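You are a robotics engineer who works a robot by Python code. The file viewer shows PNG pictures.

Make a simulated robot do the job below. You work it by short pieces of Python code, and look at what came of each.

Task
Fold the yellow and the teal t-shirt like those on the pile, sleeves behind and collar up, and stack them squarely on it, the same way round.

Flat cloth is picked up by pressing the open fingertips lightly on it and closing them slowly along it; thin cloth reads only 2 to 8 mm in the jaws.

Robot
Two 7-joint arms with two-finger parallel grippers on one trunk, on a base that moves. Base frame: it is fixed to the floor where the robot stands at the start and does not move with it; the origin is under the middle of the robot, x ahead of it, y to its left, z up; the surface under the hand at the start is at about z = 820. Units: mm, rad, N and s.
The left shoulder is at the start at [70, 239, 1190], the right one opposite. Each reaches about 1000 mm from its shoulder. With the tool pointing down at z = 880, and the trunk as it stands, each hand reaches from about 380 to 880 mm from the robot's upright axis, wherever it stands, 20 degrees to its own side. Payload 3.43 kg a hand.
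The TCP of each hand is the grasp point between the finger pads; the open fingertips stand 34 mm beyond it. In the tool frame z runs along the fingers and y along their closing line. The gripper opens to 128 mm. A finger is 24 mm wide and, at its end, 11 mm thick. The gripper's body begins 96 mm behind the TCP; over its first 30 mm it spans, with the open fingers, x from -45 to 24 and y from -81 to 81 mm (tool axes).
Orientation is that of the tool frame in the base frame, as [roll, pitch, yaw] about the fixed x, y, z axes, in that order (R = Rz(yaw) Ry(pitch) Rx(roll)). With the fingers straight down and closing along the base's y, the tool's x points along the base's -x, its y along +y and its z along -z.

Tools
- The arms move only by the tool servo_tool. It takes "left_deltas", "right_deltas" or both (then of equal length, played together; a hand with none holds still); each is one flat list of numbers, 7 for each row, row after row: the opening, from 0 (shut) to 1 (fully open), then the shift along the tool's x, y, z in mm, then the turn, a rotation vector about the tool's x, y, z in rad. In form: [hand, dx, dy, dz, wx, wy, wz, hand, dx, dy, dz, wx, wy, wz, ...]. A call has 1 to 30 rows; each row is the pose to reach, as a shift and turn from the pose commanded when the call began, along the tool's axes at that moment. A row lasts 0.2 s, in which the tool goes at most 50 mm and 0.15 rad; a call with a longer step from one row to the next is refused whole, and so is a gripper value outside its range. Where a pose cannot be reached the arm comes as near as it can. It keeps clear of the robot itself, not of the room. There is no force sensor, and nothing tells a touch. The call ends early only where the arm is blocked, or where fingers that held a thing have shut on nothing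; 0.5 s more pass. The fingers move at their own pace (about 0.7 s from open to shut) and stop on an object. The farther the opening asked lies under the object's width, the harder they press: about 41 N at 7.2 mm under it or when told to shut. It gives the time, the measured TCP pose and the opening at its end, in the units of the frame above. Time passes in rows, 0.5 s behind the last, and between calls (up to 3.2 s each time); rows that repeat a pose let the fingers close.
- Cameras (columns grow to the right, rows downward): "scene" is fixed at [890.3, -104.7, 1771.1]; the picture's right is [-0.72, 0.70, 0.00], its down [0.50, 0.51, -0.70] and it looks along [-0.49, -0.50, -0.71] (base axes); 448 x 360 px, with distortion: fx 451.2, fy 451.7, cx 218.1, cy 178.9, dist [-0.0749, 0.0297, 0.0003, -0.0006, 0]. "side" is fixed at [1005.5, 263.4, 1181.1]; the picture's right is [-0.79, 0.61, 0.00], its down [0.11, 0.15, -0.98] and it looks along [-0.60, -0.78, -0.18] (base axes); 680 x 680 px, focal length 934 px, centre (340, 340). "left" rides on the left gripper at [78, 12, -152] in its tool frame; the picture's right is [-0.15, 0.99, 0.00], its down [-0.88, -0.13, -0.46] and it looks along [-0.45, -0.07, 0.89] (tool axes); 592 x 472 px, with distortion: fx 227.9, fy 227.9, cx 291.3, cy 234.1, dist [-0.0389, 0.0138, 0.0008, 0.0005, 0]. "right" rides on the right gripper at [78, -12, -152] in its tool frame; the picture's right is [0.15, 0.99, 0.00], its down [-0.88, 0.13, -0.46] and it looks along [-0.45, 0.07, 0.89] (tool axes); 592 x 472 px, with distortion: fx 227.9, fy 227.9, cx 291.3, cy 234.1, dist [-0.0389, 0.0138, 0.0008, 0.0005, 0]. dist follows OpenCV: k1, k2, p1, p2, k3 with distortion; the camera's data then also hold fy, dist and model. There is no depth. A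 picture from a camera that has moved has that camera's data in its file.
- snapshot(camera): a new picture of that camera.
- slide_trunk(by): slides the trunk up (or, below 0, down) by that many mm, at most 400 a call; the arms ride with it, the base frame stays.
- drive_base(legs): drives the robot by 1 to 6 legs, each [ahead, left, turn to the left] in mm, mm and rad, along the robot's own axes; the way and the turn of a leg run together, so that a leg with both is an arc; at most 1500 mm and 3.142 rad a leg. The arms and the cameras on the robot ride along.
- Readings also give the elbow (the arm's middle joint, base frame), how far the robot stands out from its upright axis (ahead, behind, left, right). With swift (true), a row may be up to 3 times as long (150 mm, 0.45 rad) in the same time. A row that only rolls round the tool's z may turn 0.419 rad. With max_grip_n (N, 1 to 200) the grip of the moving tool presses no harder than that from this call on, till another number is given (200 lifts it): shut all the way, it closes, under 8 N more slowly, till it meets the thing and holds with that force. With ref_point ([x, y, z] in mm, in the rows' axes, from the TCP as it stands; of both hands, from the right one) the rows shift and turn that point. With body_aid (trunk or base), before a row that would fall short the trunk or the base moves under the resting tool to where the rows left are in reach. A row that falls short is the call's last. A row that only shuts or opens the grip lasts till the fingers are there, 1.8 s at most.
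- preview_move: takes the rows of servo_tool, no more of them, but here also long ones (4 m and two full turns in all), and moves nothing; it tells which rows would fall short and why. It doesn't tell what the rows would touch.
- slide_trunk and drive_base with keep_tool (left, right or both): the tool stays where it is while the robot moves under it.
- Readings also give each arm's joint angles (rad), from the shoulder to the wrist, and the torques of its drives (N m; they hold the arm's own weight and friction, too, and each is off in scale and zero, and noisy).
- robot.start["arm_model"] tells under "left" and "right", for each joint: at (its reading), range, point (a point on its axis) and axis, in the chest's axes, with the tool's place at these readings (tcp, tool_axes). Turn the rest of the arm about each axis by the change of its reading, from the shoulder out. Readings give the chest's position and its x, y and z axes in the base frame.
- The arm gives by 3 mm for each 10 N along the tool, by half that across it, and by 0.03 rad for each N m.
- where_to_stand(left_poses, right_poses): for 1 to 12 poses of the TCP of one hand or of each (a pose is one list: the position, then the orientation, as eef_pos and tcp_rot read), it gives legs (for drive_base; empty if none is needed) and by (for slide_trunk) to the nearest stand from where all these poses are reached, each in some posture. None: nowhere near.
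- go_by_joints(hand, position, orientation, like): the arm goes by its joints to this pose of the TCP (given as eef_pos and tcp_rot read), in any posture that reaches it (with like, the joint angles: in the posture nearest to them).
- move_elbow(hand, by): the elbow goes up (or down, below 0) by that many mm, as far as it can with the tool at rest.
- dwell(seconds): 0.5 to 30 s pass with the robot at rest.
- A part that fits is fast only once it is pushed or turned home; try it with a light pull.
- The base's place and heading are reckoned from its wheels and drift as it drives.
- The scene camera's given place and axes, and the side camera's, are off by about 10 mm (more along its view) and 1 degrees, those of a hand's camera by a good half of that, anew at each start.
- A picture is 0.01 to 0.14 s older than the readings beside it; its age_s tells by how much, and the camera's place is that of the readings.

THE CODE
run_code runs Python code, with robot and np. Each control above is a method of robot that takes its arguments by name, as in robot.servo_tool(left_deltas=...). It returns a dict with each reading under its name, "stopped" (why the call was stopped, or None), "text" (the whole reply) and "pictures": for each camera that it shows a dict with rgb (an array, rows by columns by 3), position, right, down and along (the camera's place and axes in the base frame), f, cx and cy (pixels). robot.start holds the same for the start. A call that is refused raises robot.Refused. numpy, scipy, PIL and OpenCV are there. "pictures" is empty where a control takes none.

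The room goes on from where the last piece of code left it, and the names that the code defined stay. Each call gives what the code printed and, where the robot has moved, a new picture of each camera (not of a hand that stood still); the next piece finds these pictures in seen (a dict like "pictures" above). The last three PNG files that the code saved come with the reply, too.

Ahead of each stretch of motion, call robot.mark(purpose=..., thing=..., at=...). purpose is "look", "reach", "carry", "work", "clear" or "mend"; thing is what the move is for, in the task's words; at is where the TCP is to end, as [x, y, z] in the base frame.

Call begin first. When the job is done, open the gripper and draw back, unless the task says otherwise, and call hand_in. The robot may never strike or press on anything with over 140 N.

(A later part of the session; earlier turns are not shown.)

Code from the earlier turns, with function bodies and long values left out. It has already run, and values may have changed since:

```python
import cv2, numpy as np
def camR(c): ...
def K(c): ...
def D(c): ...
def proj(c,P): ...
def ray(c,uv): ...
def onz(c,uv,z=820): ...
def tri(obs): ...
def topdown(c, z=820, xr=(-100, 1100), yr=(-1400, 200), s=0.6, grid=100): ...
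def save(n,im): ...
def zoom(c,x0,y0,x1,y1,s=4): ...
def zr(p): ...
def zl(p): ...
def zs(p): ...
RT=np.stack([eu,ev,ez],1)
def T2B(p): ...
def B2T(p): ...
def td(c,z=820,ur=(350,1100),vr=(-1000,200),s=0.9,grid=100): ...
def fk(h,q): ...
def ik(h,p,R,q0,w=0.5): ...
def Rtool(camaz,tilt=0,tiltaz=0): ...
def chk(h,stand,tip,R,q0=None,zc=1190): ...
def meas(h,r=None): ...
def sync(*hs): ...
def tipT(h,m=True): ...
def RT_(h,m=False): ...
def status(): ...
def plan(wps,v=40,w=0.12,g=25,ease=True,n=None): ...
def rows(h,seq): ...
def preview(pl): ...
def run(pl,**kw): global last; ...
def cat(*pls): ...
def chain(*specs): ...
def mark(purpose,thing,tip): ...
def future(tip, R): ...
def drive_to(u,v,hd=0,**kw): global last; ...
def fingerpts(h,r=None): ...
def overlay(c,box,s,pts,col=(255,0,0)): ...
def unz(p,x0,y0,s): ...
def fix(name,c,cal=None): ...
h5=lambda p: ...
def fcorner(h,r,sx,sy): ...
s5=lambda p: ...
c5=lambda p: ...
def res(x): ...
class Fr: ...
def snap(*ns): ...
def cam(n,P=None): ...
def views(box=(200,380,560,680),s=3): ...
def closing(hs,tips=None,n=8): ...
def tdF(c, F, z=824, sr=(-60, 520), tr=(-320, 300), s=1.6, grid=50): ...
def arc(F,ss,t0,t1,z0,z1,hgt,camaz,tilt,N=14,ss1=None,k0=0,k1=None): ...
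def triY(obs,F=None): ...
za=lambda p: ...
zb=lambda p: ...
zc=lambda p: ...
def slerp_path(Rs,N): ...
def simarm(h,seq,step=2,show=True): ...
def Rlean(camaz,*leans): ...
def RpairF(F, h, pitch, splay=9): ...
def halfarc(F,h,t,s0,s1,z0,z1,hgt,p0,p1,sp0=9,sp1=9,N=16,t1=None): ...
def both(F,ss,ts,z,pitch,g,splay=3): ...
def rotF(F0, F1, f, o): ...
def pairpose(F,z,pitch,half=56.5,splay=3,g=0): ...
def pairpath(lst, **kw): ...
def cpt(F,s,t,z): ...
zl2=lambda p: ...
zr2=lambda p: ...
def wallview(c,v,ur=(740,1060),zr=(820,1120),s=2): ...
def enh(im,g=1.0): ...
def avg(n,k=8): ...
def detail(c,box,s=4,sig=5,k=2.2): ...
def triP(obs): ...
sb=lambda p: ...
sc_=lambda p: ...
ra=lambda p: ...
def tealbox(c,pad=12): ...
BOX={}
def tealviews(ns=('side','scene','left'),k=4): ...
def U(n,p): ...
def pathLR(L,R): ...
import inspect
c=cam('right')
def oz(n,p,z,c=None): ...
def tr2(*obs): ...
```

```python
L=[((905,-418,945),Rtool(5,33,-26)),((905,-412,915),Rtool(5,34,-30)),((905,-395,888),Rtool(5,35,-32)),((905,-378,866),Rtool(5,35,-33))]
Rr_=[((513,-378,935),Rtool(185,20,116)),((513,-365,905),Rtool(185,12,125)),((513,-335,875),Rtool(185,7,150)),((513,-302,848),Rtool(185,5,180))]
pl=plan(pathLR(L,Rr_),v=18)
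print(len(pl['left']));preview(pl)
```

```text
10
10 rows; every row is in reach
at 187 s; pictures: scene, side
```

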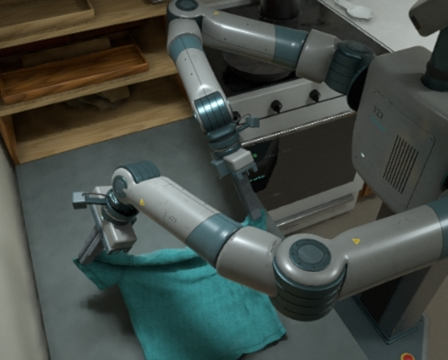

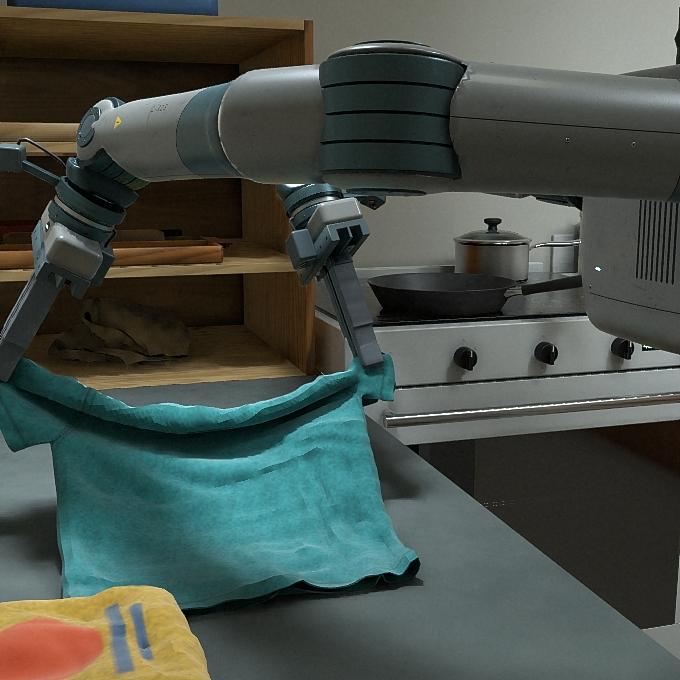

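```python
mark('carry','teal t-shirt',(905,-378,866))
pl=plan(pathLR(L[:2],Rr_[:2]),v=18)
run(pl);status()
for n,f in zip(['right','side','scene'],'abc'):
    c=avg(n,6)
    if n=='right': b=(150,130,420,340);s=4.5
    elif n=='side': b=(0,350,440,640);s=2.8
    else: b=(60,190,310,360);s=5
    BOX[n]=(b[0],b[1],s);save(f,detail(c,b,s,sig=7,k=1.6))
```

```text
left tip [ 905.1 -412.7  915.8] cmd [ 905. -412.  915.] w 2.5 z [ 0.49 -0.28 -0.83] x [0.87 0.16 0.46] elb [ 604.  -42. 1172.] 
    q [1.527, 0.101, -1.644, 1.258, 1.147, -1.019, -1.768] tq [40.72, 0.71, 11.44, -2.53, -0.78, 1.14, -0.17]
right tip [ 512.5 -365.6  904.9] cmd [ 513. -365.  905.] w 3.0 z [-0.12  0.17 -0.98] x [-0.99 -0.09  0.11] elb [ 547. -734. 1270.] 
    q [1.803, 0.562, -1.92, 2.29, 1.681, -1.091, 1.573] tq [20.91, -1.12, 8.37, 0.05, 0.12, 0.18, -0.1]
t 188.3 stopped None chest [ 111. -294. 1193.]
at 188 s; pictures: scene, right, left, side, a.png, b.png, c.png
```

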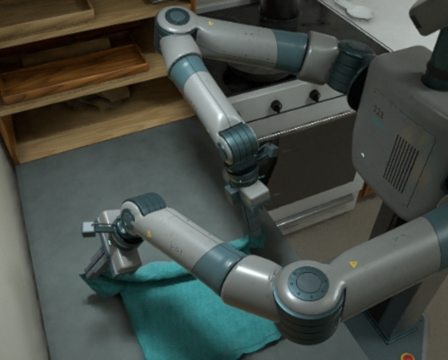

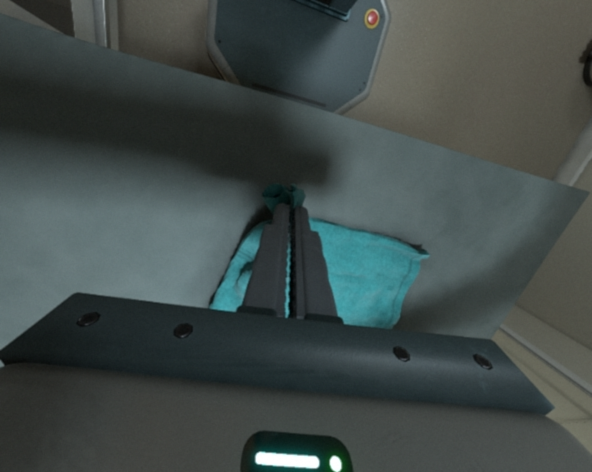

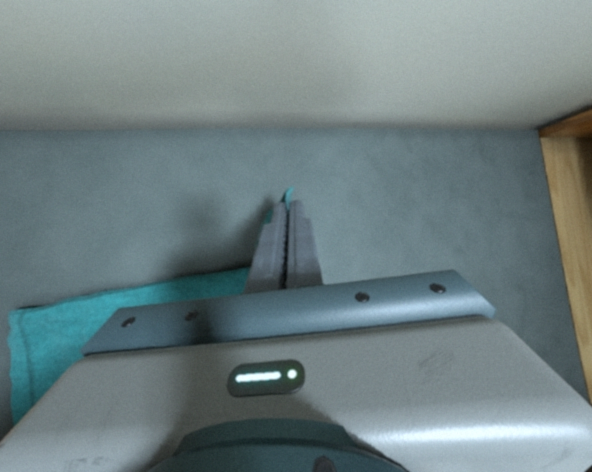

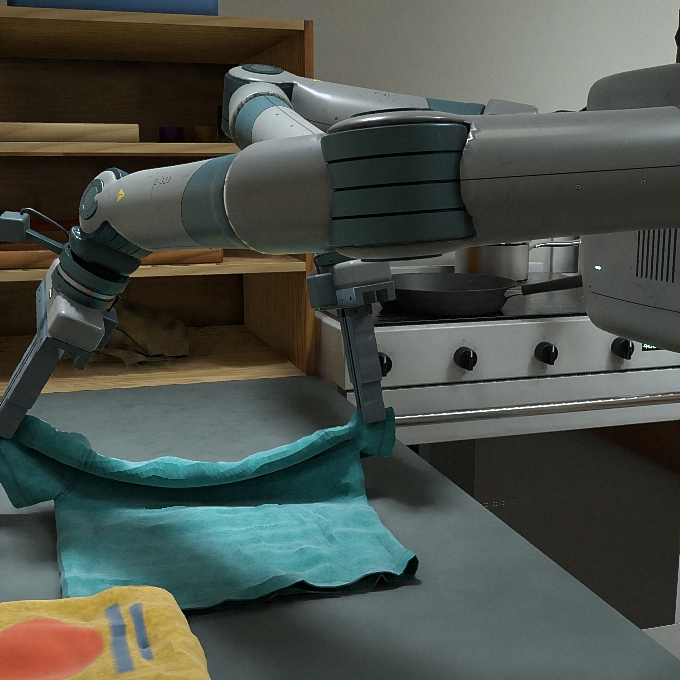

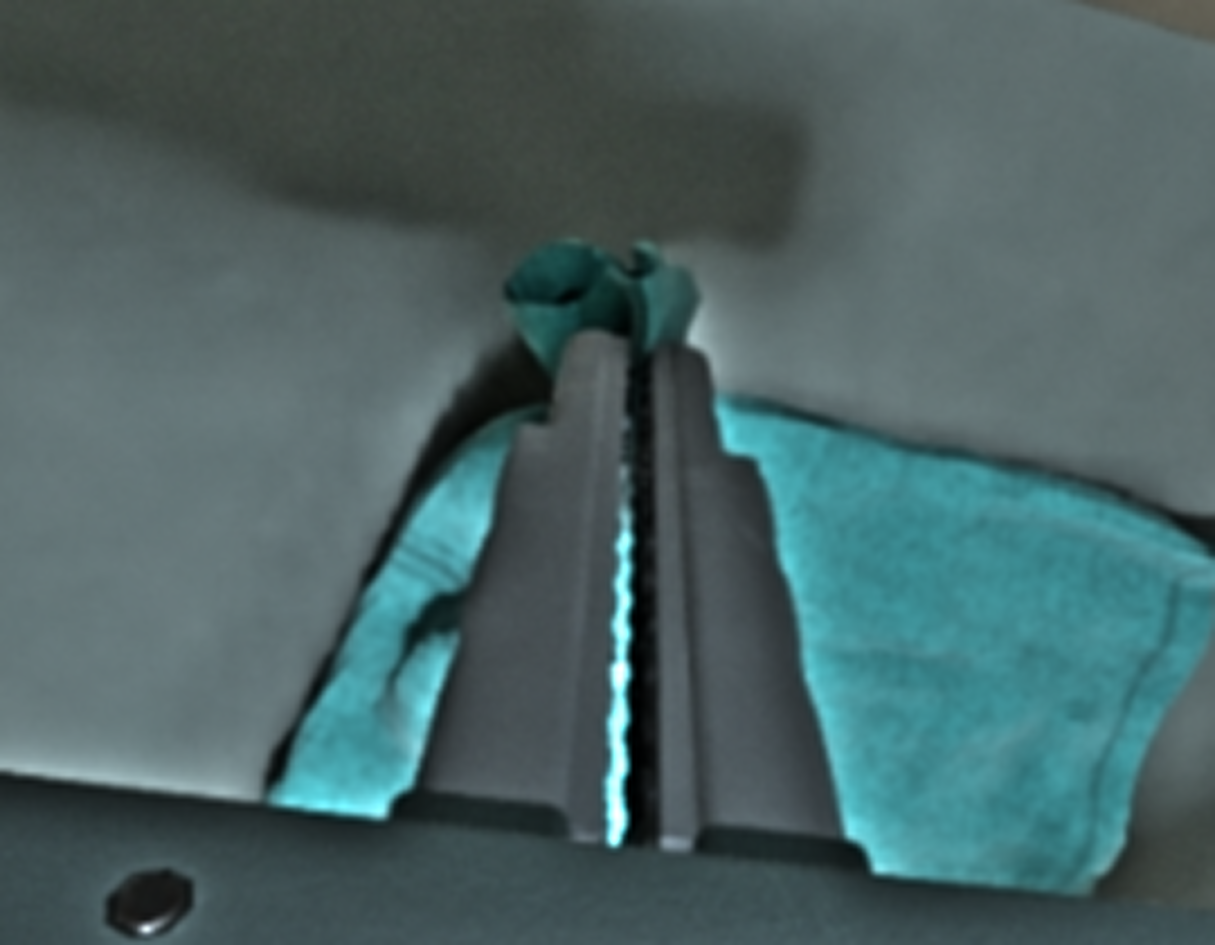

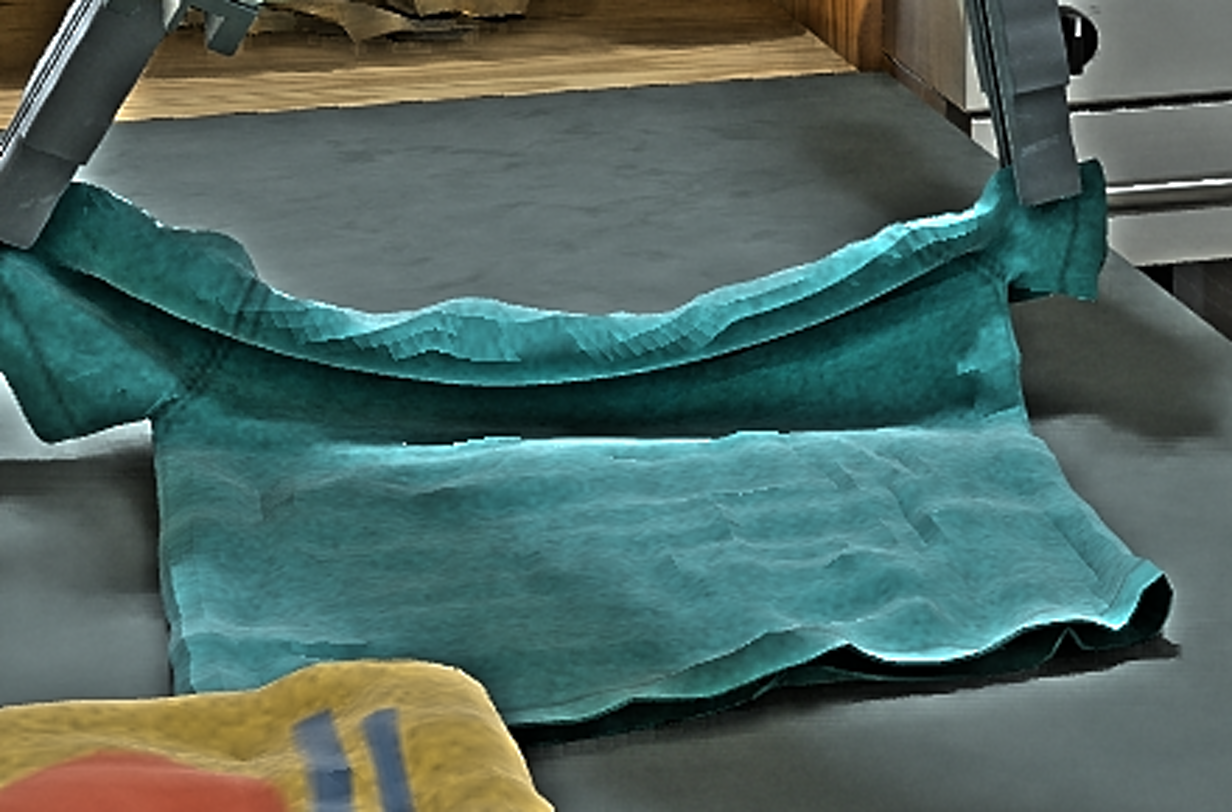

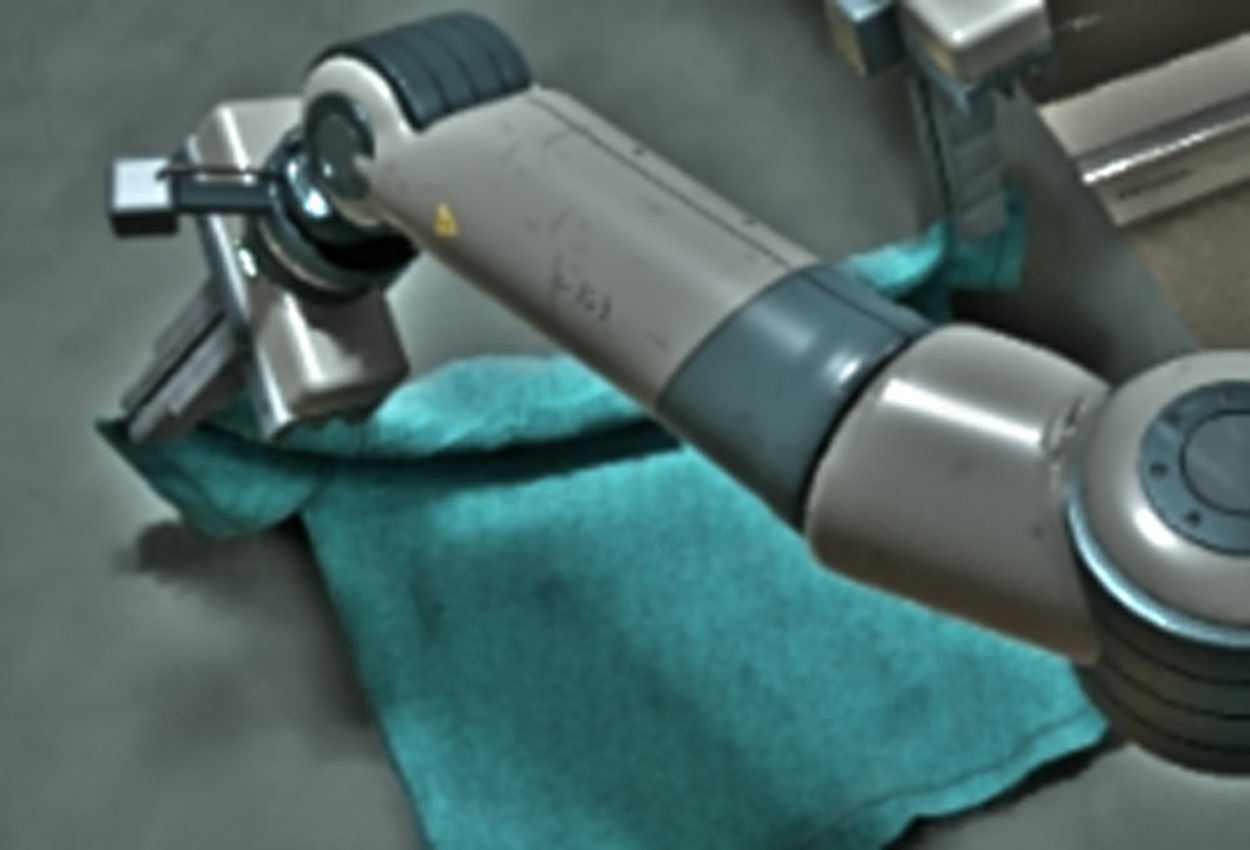

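```python
L=[((905,-385,912),Rtool(5,34,-32)),((905,-345,900),Rtool(5,34,-33))]
Rr_=[((513,-330,902),Rtool(185,8,140)),((513,-280,888),Rtool(185,6,180))]
pl=plan(pathLR(L,Rr_),v=18)
preview(pl)
simarm('left',pl['left']);simarm('right',pl['right'])
```

```text
7 rows; every row is in reach
[ 905. -406.  914.] e 0.0 elb [ 604.  -40. 1169.] wr [ 775. -330. 1138.] [ 1.52  0.1  -1.64  1.24  1.16 -1.01 -1.79]
[ 905. -384.  912.] e 0.0 elb [ 603.  -16. 1166.] wr [ 777. -304. 1136.] [ 1.51  0.16 -1.64  1.28  1.17 -1.   -1.81]
[ 905. -362.  905.] e 0.0 elb [ 600.    5. 1162.] wr [ 778. -281. 1129.] [ 1.5   0.21 -1.64  1.32  1.17 -0.98 -1.82]
[ 905. -345.  900.] e 0.0 elb [ 598.   21. 1159.] wr [ 778. -263. 1124.] [ 1.5   0.25 -1.64  1.34  1.17 -0.97 -1.83]
[ 905. -345.  900.] e 0.0 elb [ 598.   21. 1159.] wr [ 778. -263. 1124.] [ 1.5   0.25 -1.64  1.34  1.17 -0.97 -1.83]
[ 513. -358.  904.] e 0.0 elb [ 554. -722. 1270.] wr [ 545. -399. 1169.] [ 1.8   0.53 -1.92  2.27  1.68 -1.1   1.57]
[ 513. -329.  902.] e 0.0 elb [ 574. -672. 1278.] wr [ 542. -353. 1169.] [ 1.81  0.41 -1.92  2.22  1.69 -1.13  1.65]
[ 513. -301.  894.] e 0.0 elb [ 587. -626. 1278.] wr [ 541. -311. 1162.] [ 1.8   0.3  -1.92  2.16  1.71 -1.16  1.69]
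[ 513. -280.  888.] e 0.0 elb [ 594. -592. 1276.] wr [ 541. -280. 1157.] [ 1.79  0.22 -1.92  2.1   1.72 -1.18  1.71]
[ 513. -280.  888.] e 0.0 elb [ 594. -592. 1276.] wr [ 541. -280. 1157.] [ 1.79  0.22 -1.92  2.1   1.72 -1.18  1.71]
at 188 s; pictures: scene, side
```

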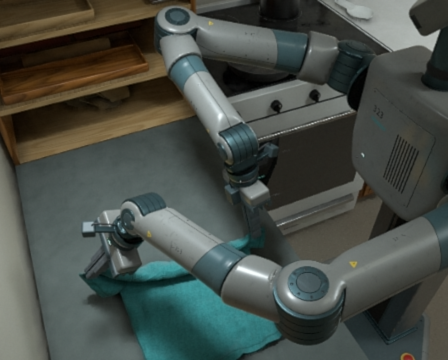

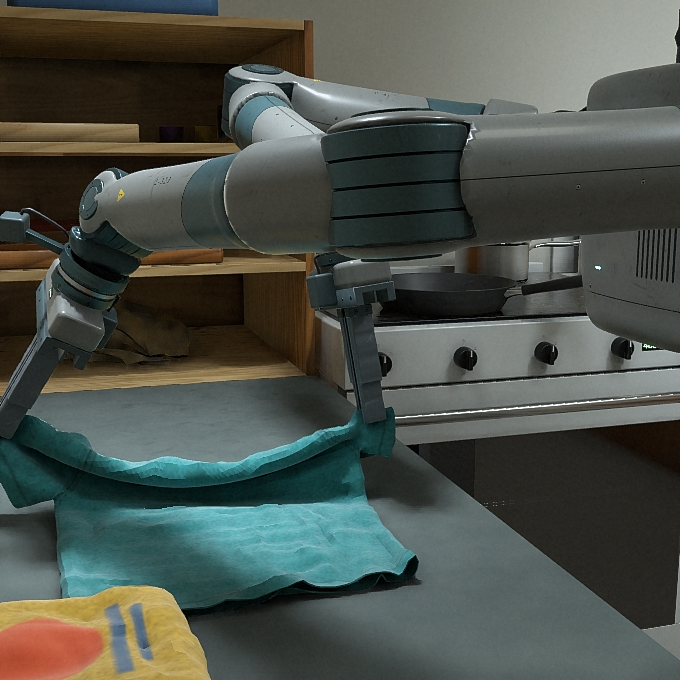

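```python
mark('work','teal t-shirt',(905,-345,900))
run(pl);status()
def look3(rb=(150,130,420,340),sb=(0,350,440,660),cb=(60,190,310,360),ns=('right','side','scene')):
    for n,f in zip(ns,'abc'):
        c=avg(n,6)
        b={'right':rb,'left':rb,'side':sb,'scene':cb}[n];s=round(1230/(b[2]-b[0]),1)
        BOX[n]=(b[0],b[1],s);save(f,detail(c,b,s,sig=7,k=1.6))
look3()
```

```text
left tip [ 905.  -345.8  900.6] cmd [ 905. -345.  900.] w 2.5 z [ 0.47 -0.31 -0.83] x [0.88 0.16 0.44] elb [ 596.   23. 1160.] 
    q [1.494, 0.255, -1.63, 1.368, 1.155, -0.979, -1.815] tq [41.59, 0.3, 11.66, -1.9, -0.72, 1.22, -0.32]
right tip [ 512.4 -281.   888.3] cmd [ 513. -280.  888.] w 3.0 z [-0.11  0.   -0.99] x [-0.99 -0.08  0.11] elb [ 593. -593. 1278.] 
    q [1.798, 0.213, -1.918, 2.112, 1.723, -1.176, 1.728] tq [23.88, 1.06, 8.79, -0.68, 0.26, -0.04, -0.07]
t 190.9 stopped None chest [ 111. -293. 1194.]
at 191 s; pictures: scene, right, left, side, a.png, b.png, c.png
```

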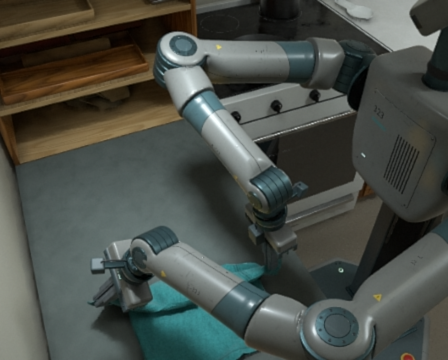

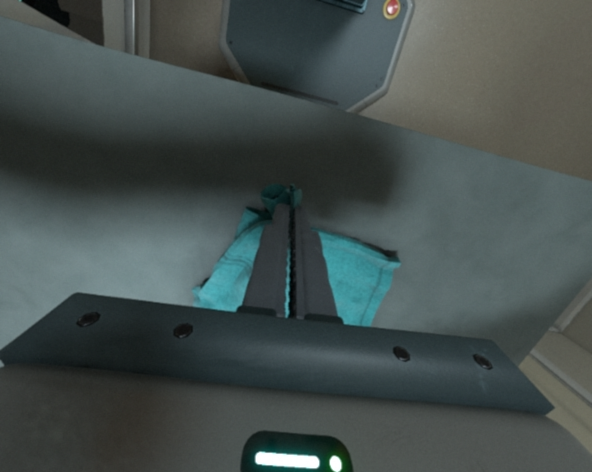

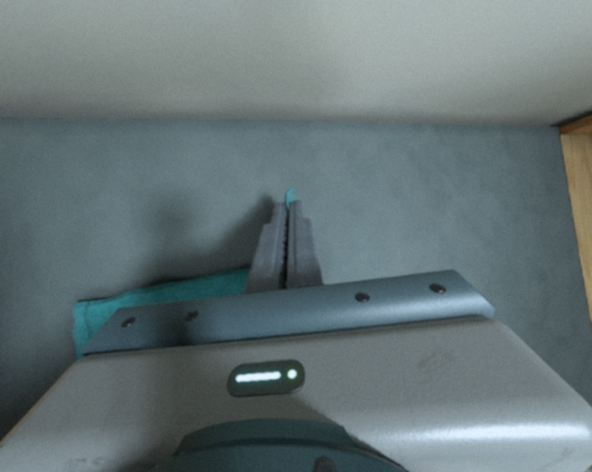

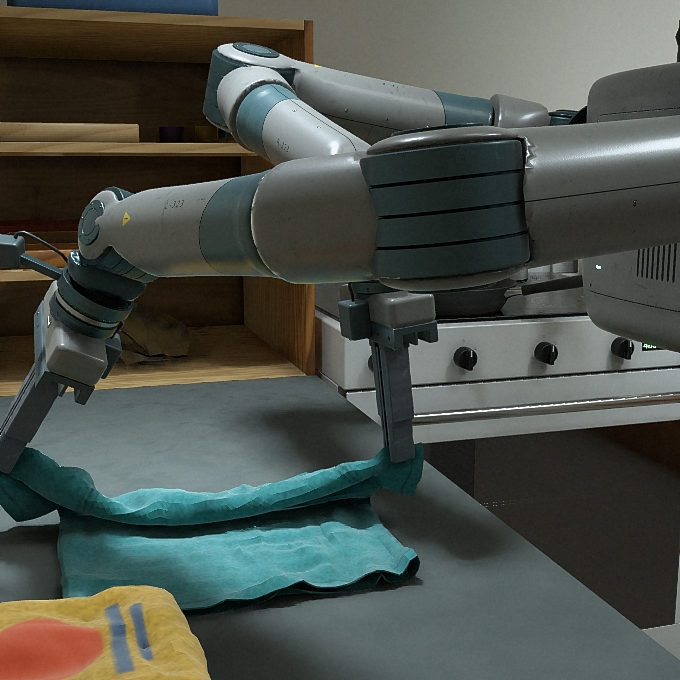

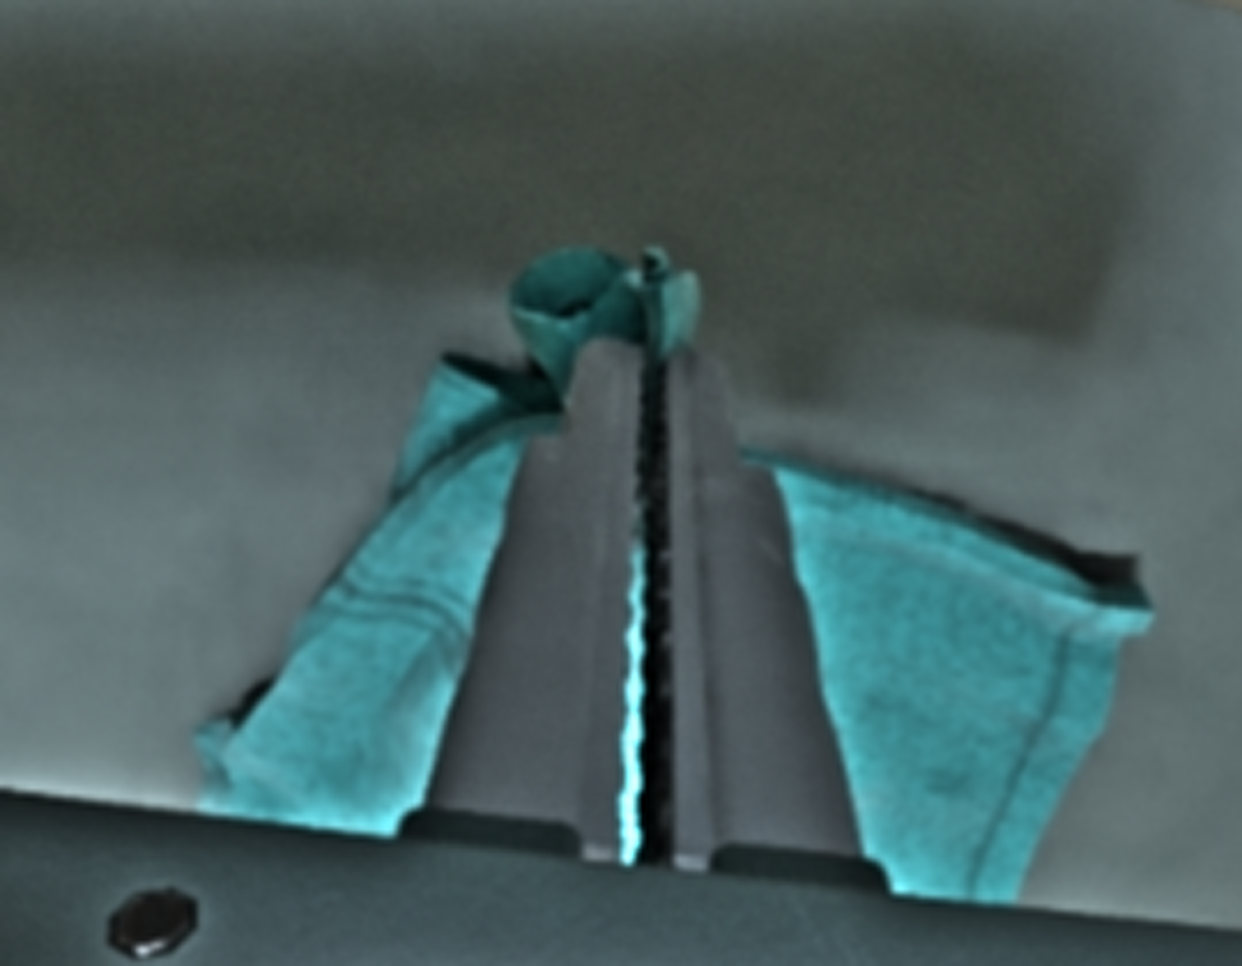

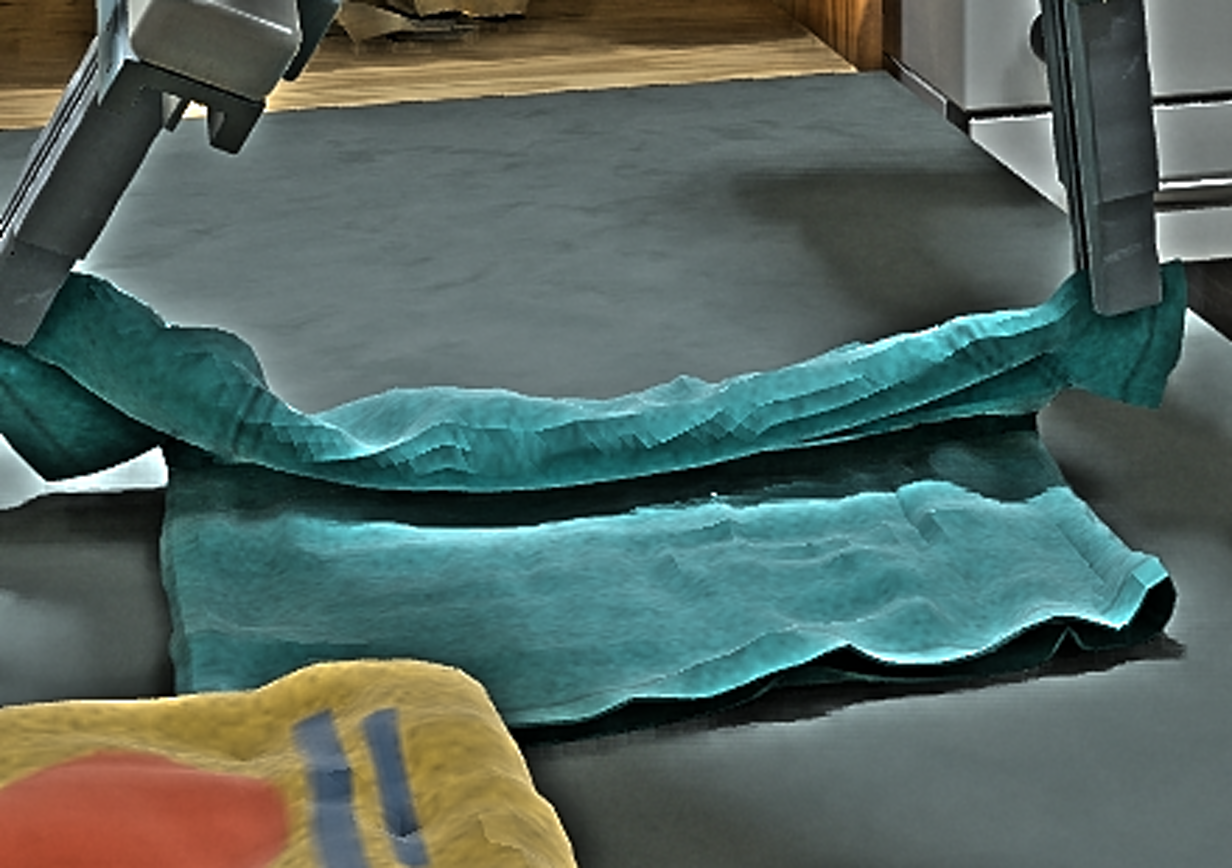

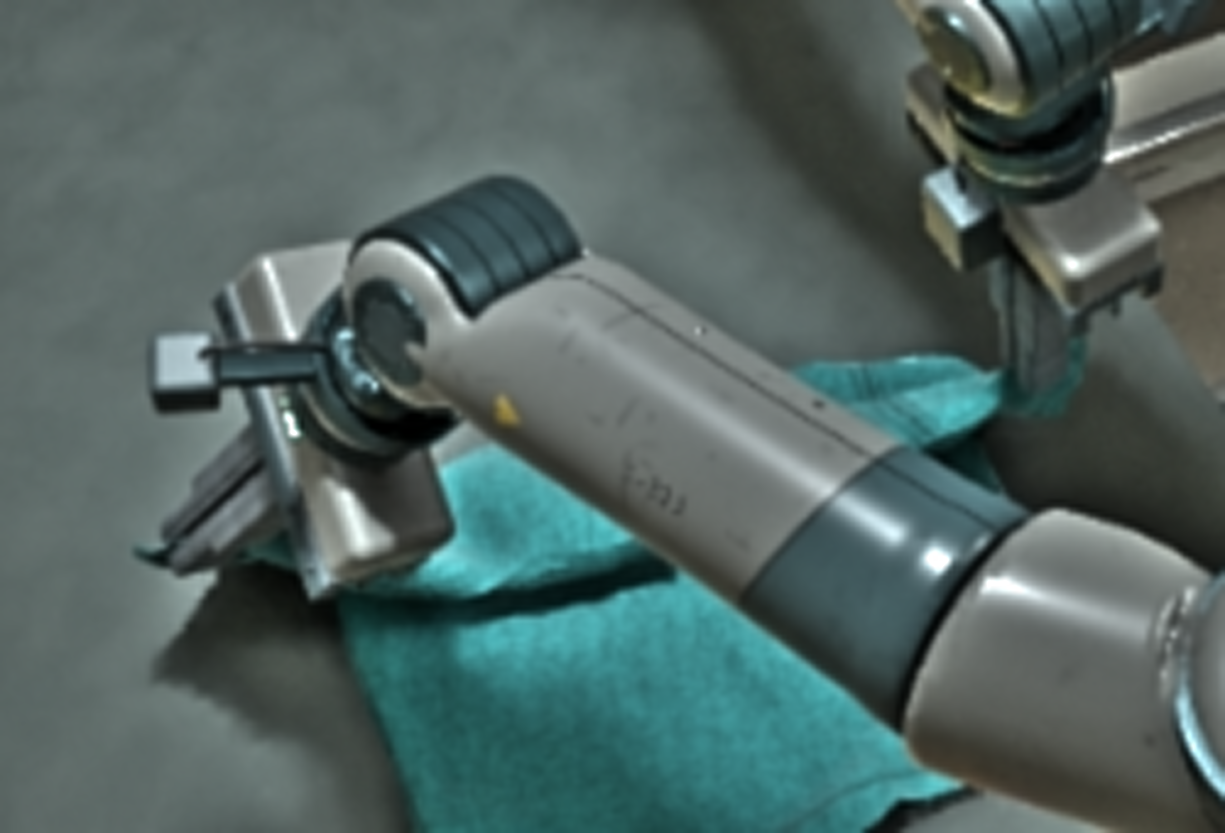

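```python
for nm,p in [('apex near',(445,362)),('apex2',(395,495)),('seam edge',(335,595)),('seam in',(460,630)),('collar tip',(200,742)),('edge mid',(275,670)),('sleeve edge',(480,425)),('cuff out',(512,300)),('cuff top',(580,250))]:
    print(nm,[oz('right',p,z)[:2].round() for z in (823,835,850,865)])
print('tip',tr2(('right',(200,742)),('side',(685,378))))
print('seam',tr2(('right',(340,595)),('side',(850,345))))
print('apex',tr2(('right',(445,362)),('scene',(960,358))))
c=cam('scene');save('a',td(c,835,(450,1000),(-600,-100),2.0,50))
c=cam('right');save('b',td(c,835,(450,1000),(-600,-100),2.0,50))
```

```text
apex near [array([ 533., -326.]), array([ 529., -325.]), array([ 525., -323.]), array([ 520., -321.])]
apex2 [array([ 570., -333.]), array([ 565., -331.]), array([ 559., -329.]), array([ 552., -327.])]
seam edge [array([ 603., -345.]), array([ 596., -342.]), array([ 587., -340.]), array([ 579., -337.])]
seam in [array([ 606., -310.]), array([ 599., -310.]), array([ 590., -309.]), array([ 581., -308.])]
collar tip [array([ 658., -377.]), array([ 649., -373.]), array([ 637., -368.]), array([ 625., -363.])]
edge mid [array([ 630., -358.]), array([ 621., -355.]), array([ 611., -351.]), array([ 601., -348.])]
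sleeve edge [array([ 547., -315.]), array([ 543., -314.]), array([ 537., -313.]), array([ 532., -312.])]
cuff out [array([ 514., -313.]), array([ 511., -312.]), array([ 508., -311.]), array([ 505., -310.])]
cuff top [array([ 498., -299.]), array([ 496., -299.]), array([ 494., -299.]), array([ 492., -299.])]
tip (array([ 653., -375.,  838.]), array([5.6, 5.6]))
seam (array([ 592., -341.,  856.]), array([8.1, 8.1]))
apex (array([ 527., -325.,  845.]), array([1.8, 1.8]))
at 191 s; pictures: a.png, b.png
```

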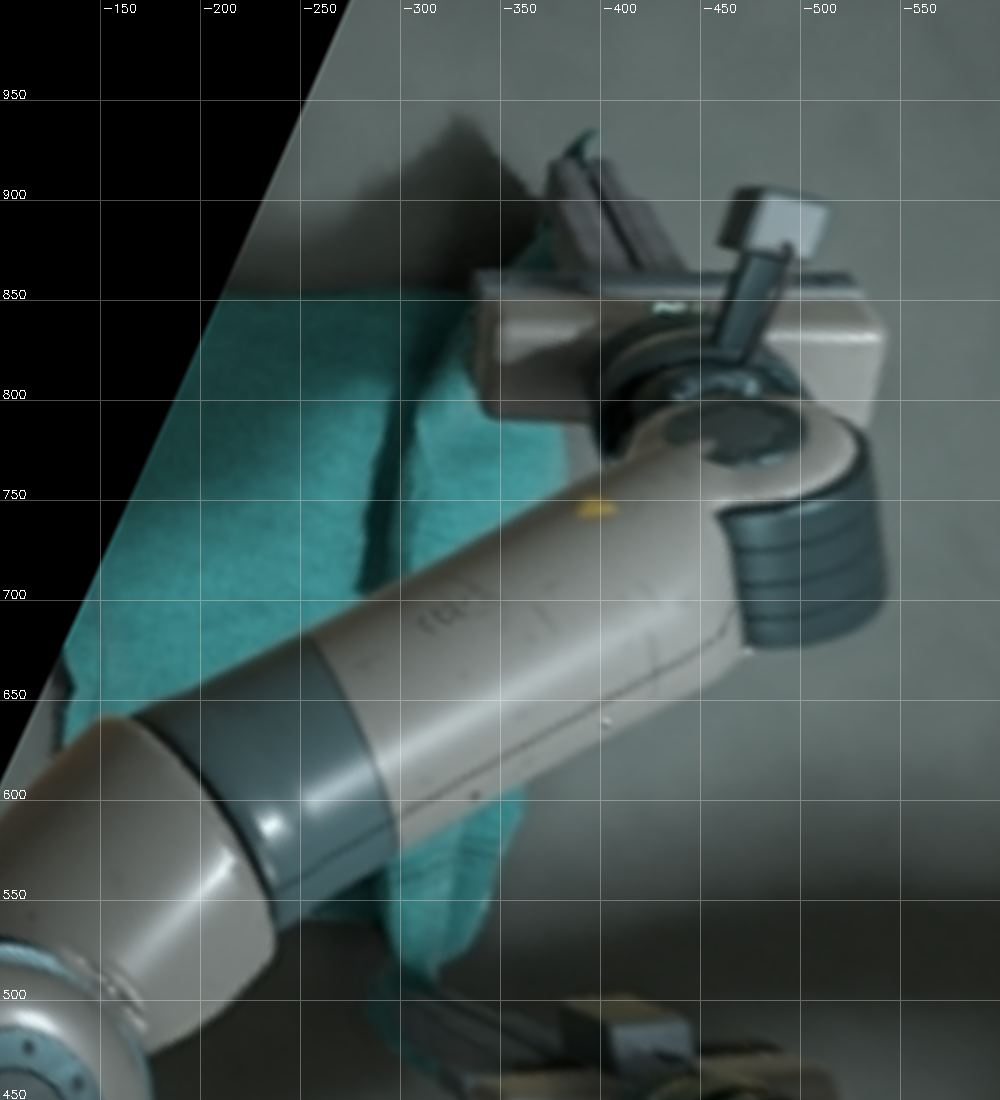

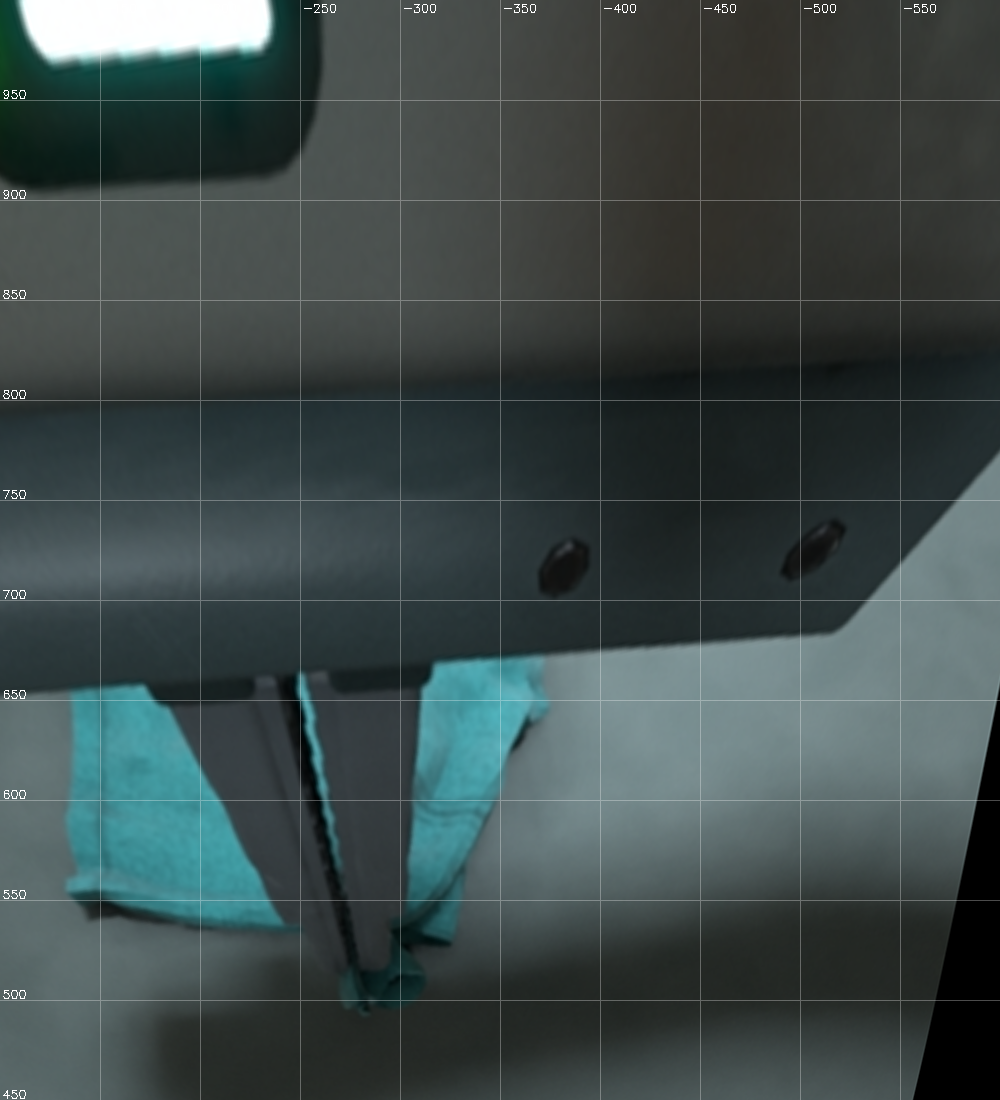

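```python
L=[((907,-350,872),Rtool(5,34,-30)),((910,-366,852),Rtool(5,34,-28)),((912,-400,846),Rtool(5,34,-26))]
Rr_=[((511,-283,864),Rtool(185,6,200)),((508,-297,848),Rtool(185,8,215)),((506,-330,843),Rtool(185,8,215))]
pl=plan(pathLR(L,Rr_),v=16)
preview(pl)
simarm('left',pl['left'],step=4)
mark('carry','teal t-shirt',(912,-400,846))
run(pl);status();look3()
```

```text
7 rows; every row is in reach
[ 906. -346.  893.] e 0.0 elb [ 598.   18. 1153.] wr [ 778. -266. 1117.] [ 1.48  0.24 -1.64  1.33  1.15 -0.97 -1.82]
[ 911. -378.  850.] e 0.0 elb [ 600.  -26. 1131.] wr [ 777. -309. 1074.] [ 1.43  0.13 -1.68  1.23  1.06 -0.95 -1.78]
[ 912. -400.  846.] e 0.0 elb [ 600.  -51. 1129.] wr [ 776. -334. 1070.] [ 1.43  0.07 -1.68  1.17  1.05 -0.96 -1.77]
left tip [ 911.9 -400.9  846.8] cmd [ 912. -400.  846.] w 2.5 z [ 0.5  -0.25 -0.83] x [0.86 0.15 0.48] elb [ 600.  -49. 1135.] 
    q [1.443, 0.086, -1.7, 1.203, 1.056, -0.955, -1.751] tq [40.24, 0.33, 10.17, -3.01, -0.68, 1.08, -0.48]
right tip [ 506.1 -330.9  843.1] cmd [ 506. -330.  843.] w 3.0 z [-0.12 -0.08 -0.99] x [-0.99 -0.08  0.12] elb [ 594. -609. 1258.] 
    q [1.756, 0.25, -2.025, 2.152, 1.641, -1.178, 1.733] tq [23.7, -0.84, 8.17, 0.17, 0.22, -0.18, -0.01]
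t 193.2 stopped None chest [ 111. -294. 1194.]
at 193 s; pictures: scene, right, left, side, a.png, b.png, c.png
```

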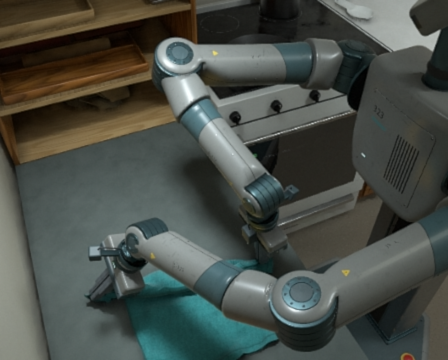

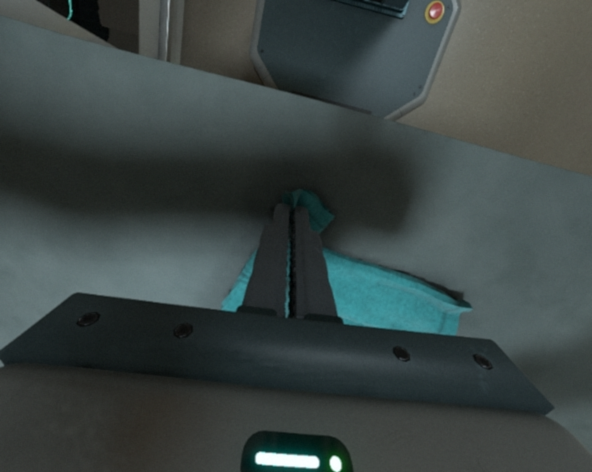

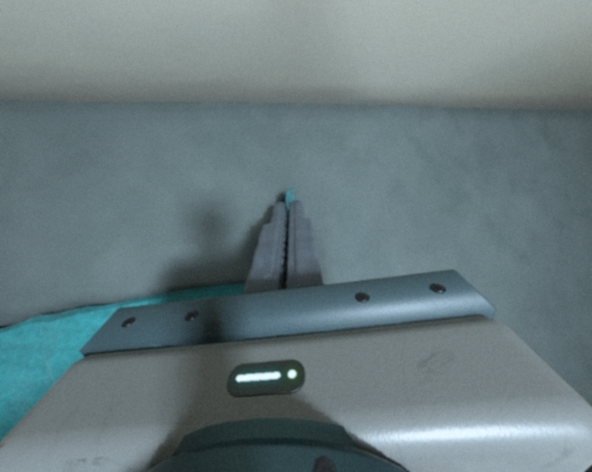

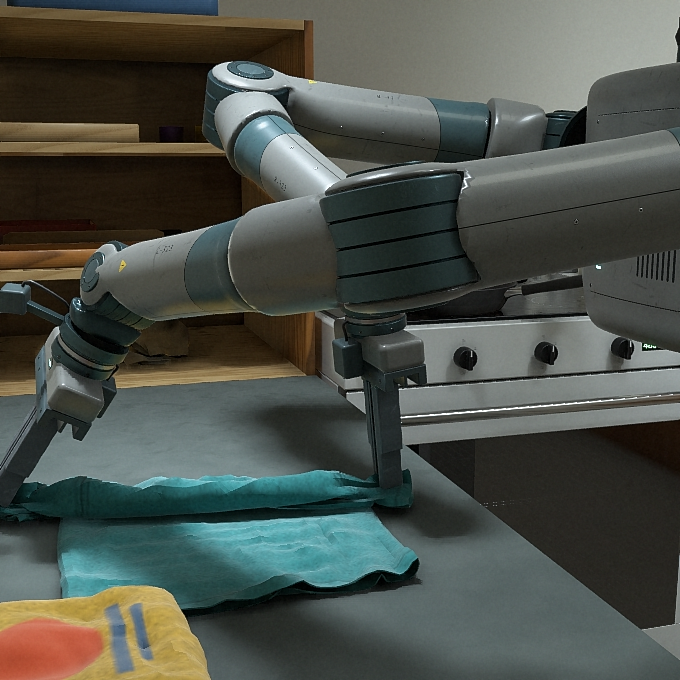

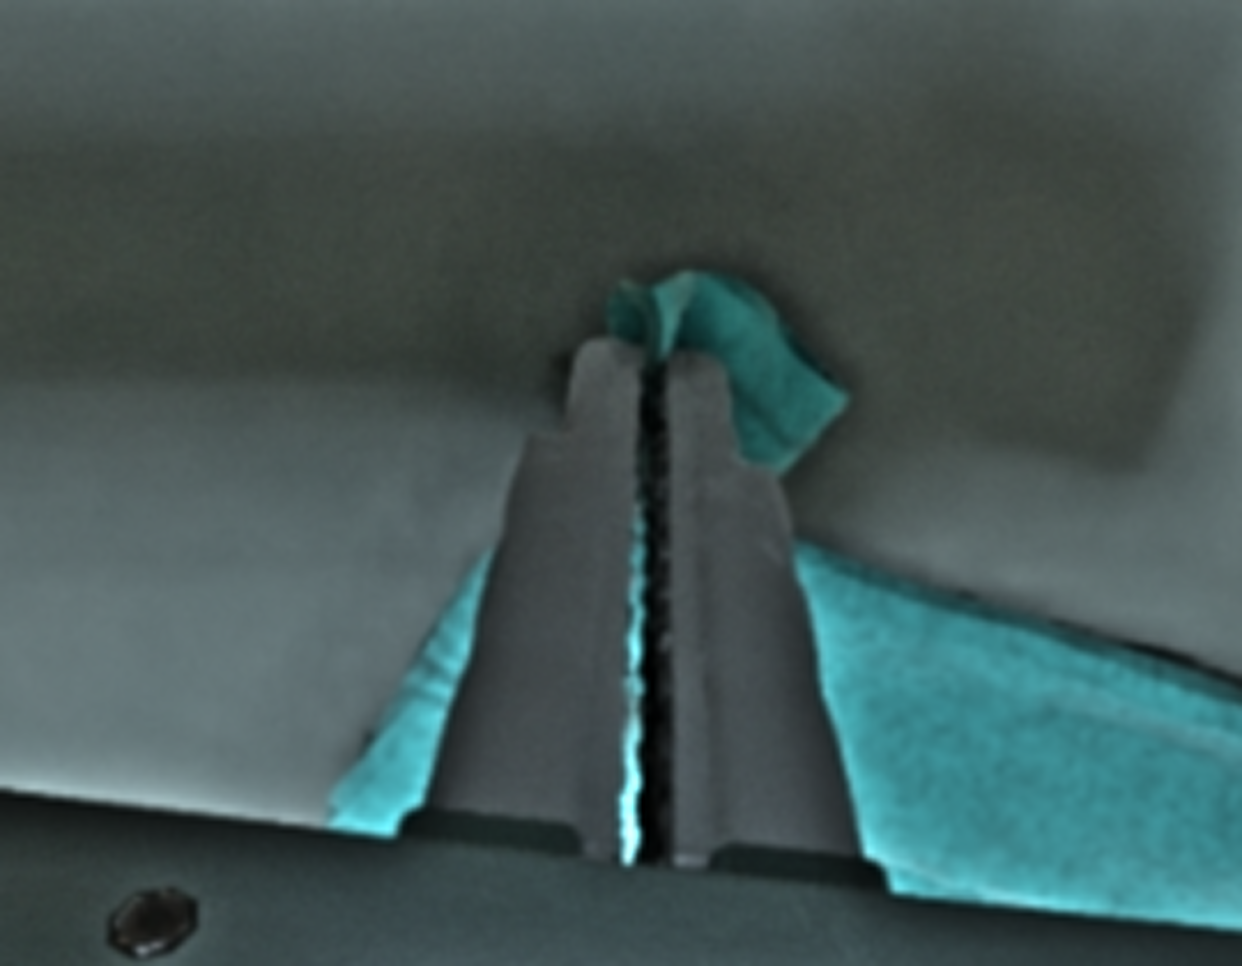

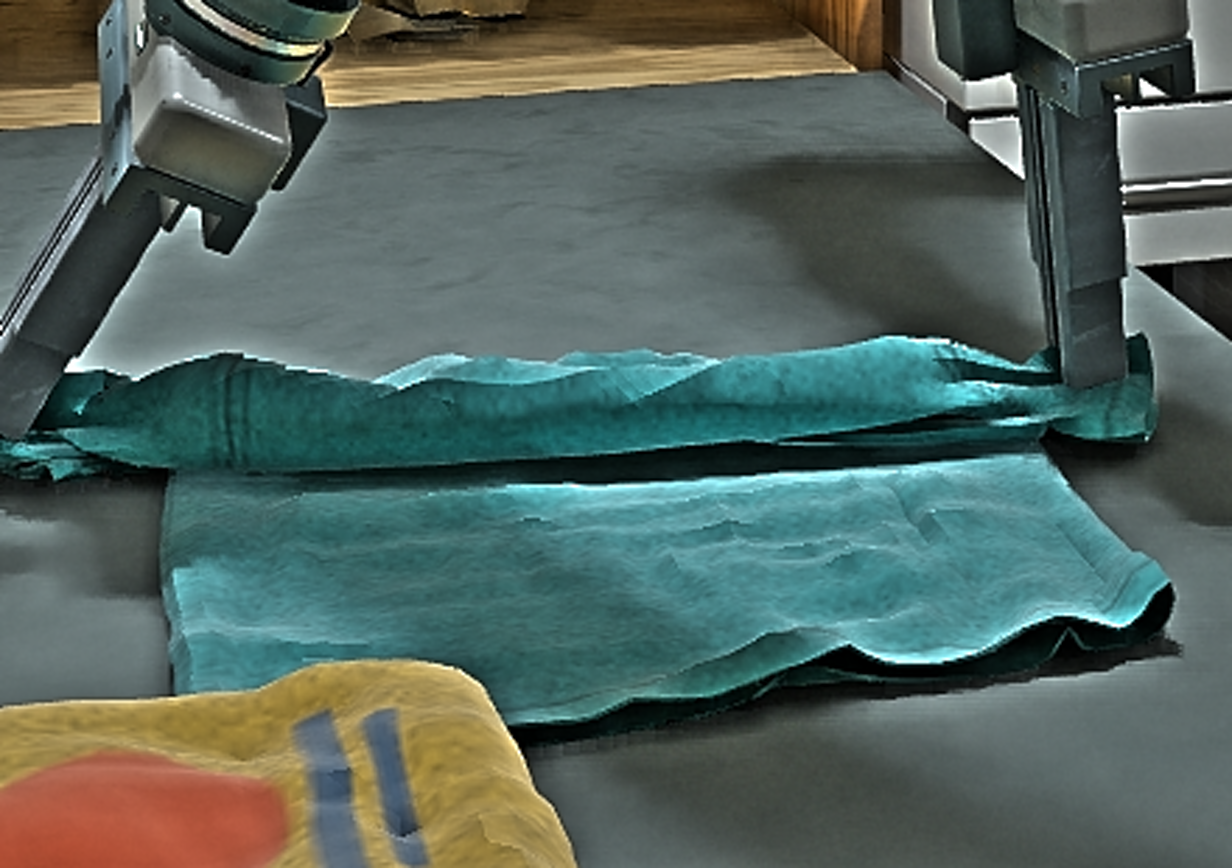

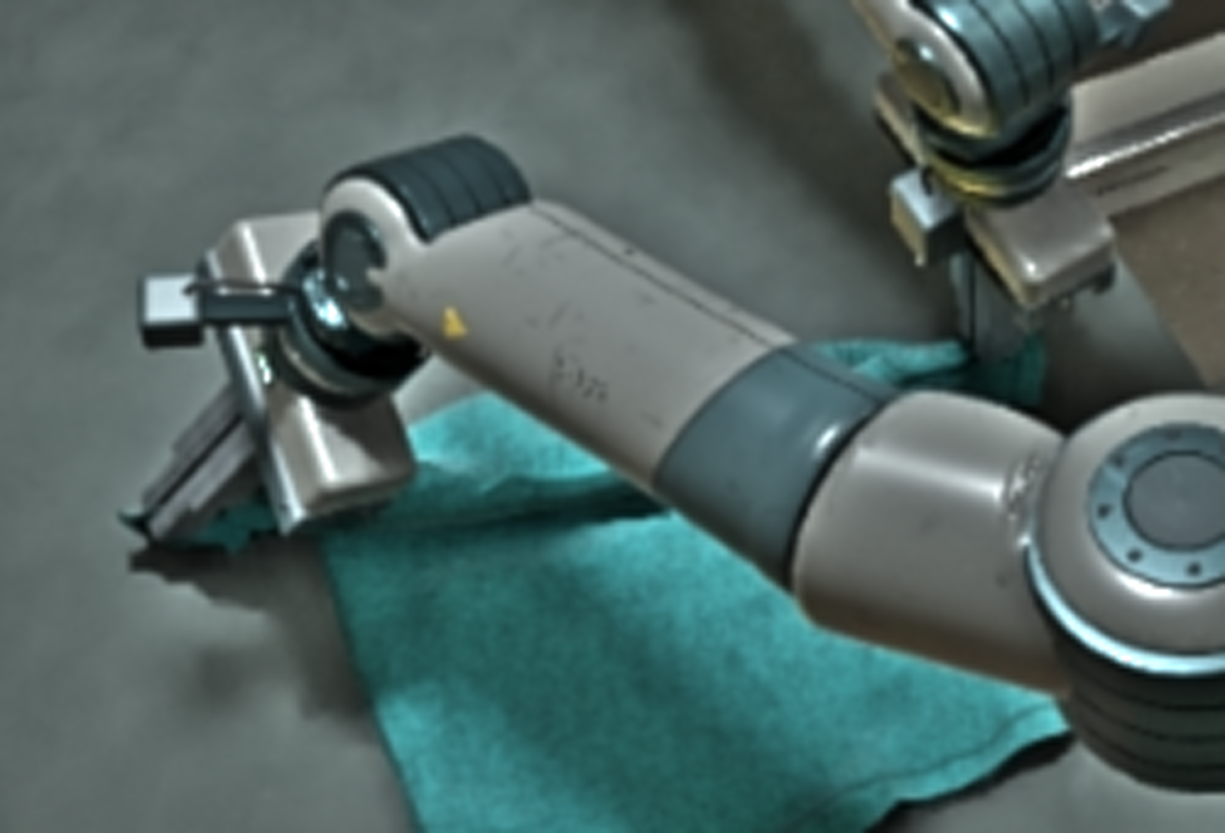

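```python
print('far collar',tr2(('scene',(480,392)),('side',(440,355))))
for p in [(480,392),(415,425),(470,475),(600,470),(850,340),(235,550),(130,515)]:
    print('scene',p,[oz('scene',p,z)[:2].round() for z in (825,840,860)])
for p in [(330,805),(420,665),(480,560),(845,398)]:
    print('right',p,[oz('right',p,z)[:2].round() for z in (825,840,860)])
c=avg('side',8);save('a',detail(c,(0,440,140,560),9,sig=7,k=1.6))
c=avg('side',8);save('b',detail(c,(280,440,430,540),8,sig=7,k=1.6))
c=avg('scene',8);save('c',detail(c,(70,250,190,330),10,sig=7,k=1.6))
```

```text
far collar (array([ 752., -402.,  852.]), array([4.3, 4.3]))
scene (480, 392) [array([ 753., -421.]), array([ 755., -411.]), array([ 757., -397.])]
scene (415, 425) [array([ 789., -415.]), array([ 790., -406.]), array([ 792., -392.])]
scene (470, 475) [array([ 773., -377.]), array([ 775., -367.]), array([ 777., -355.])]
scene (600, 470) [array([ 713., -353.]), array([ 716., -344.]), array([ 719., -332.])]
scene (850, 340) [array([ 568., -372.]), array([ 572., -363.]), array([ 579., -350.])]
scene (235, 550) [array([ 891., -384.]), array([ 890., -374.]), array([ 890., -362.])]
scene (130, 515) [array([ 933., -423.]), array([ 932., -413.]), array([ 931., -400.])]
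right (330, 805) [array([ 628., -381.]), array([ 616., -377.]), array([ 599., -373.])]
right (420, 665) [array([ 584., -366.]), array([ 575., -363.]), array([ 562., -360.])]
right (480, 560) [array([ 555., -357.]), array([ 548., -355.]), array([ 538., -353.])]
right (845, 398) [array([ 501., -292.]), array([ 497., -295.]), array([ 493., -299.])]
at 193 s; pictures: a.png, b.png, c.png
```

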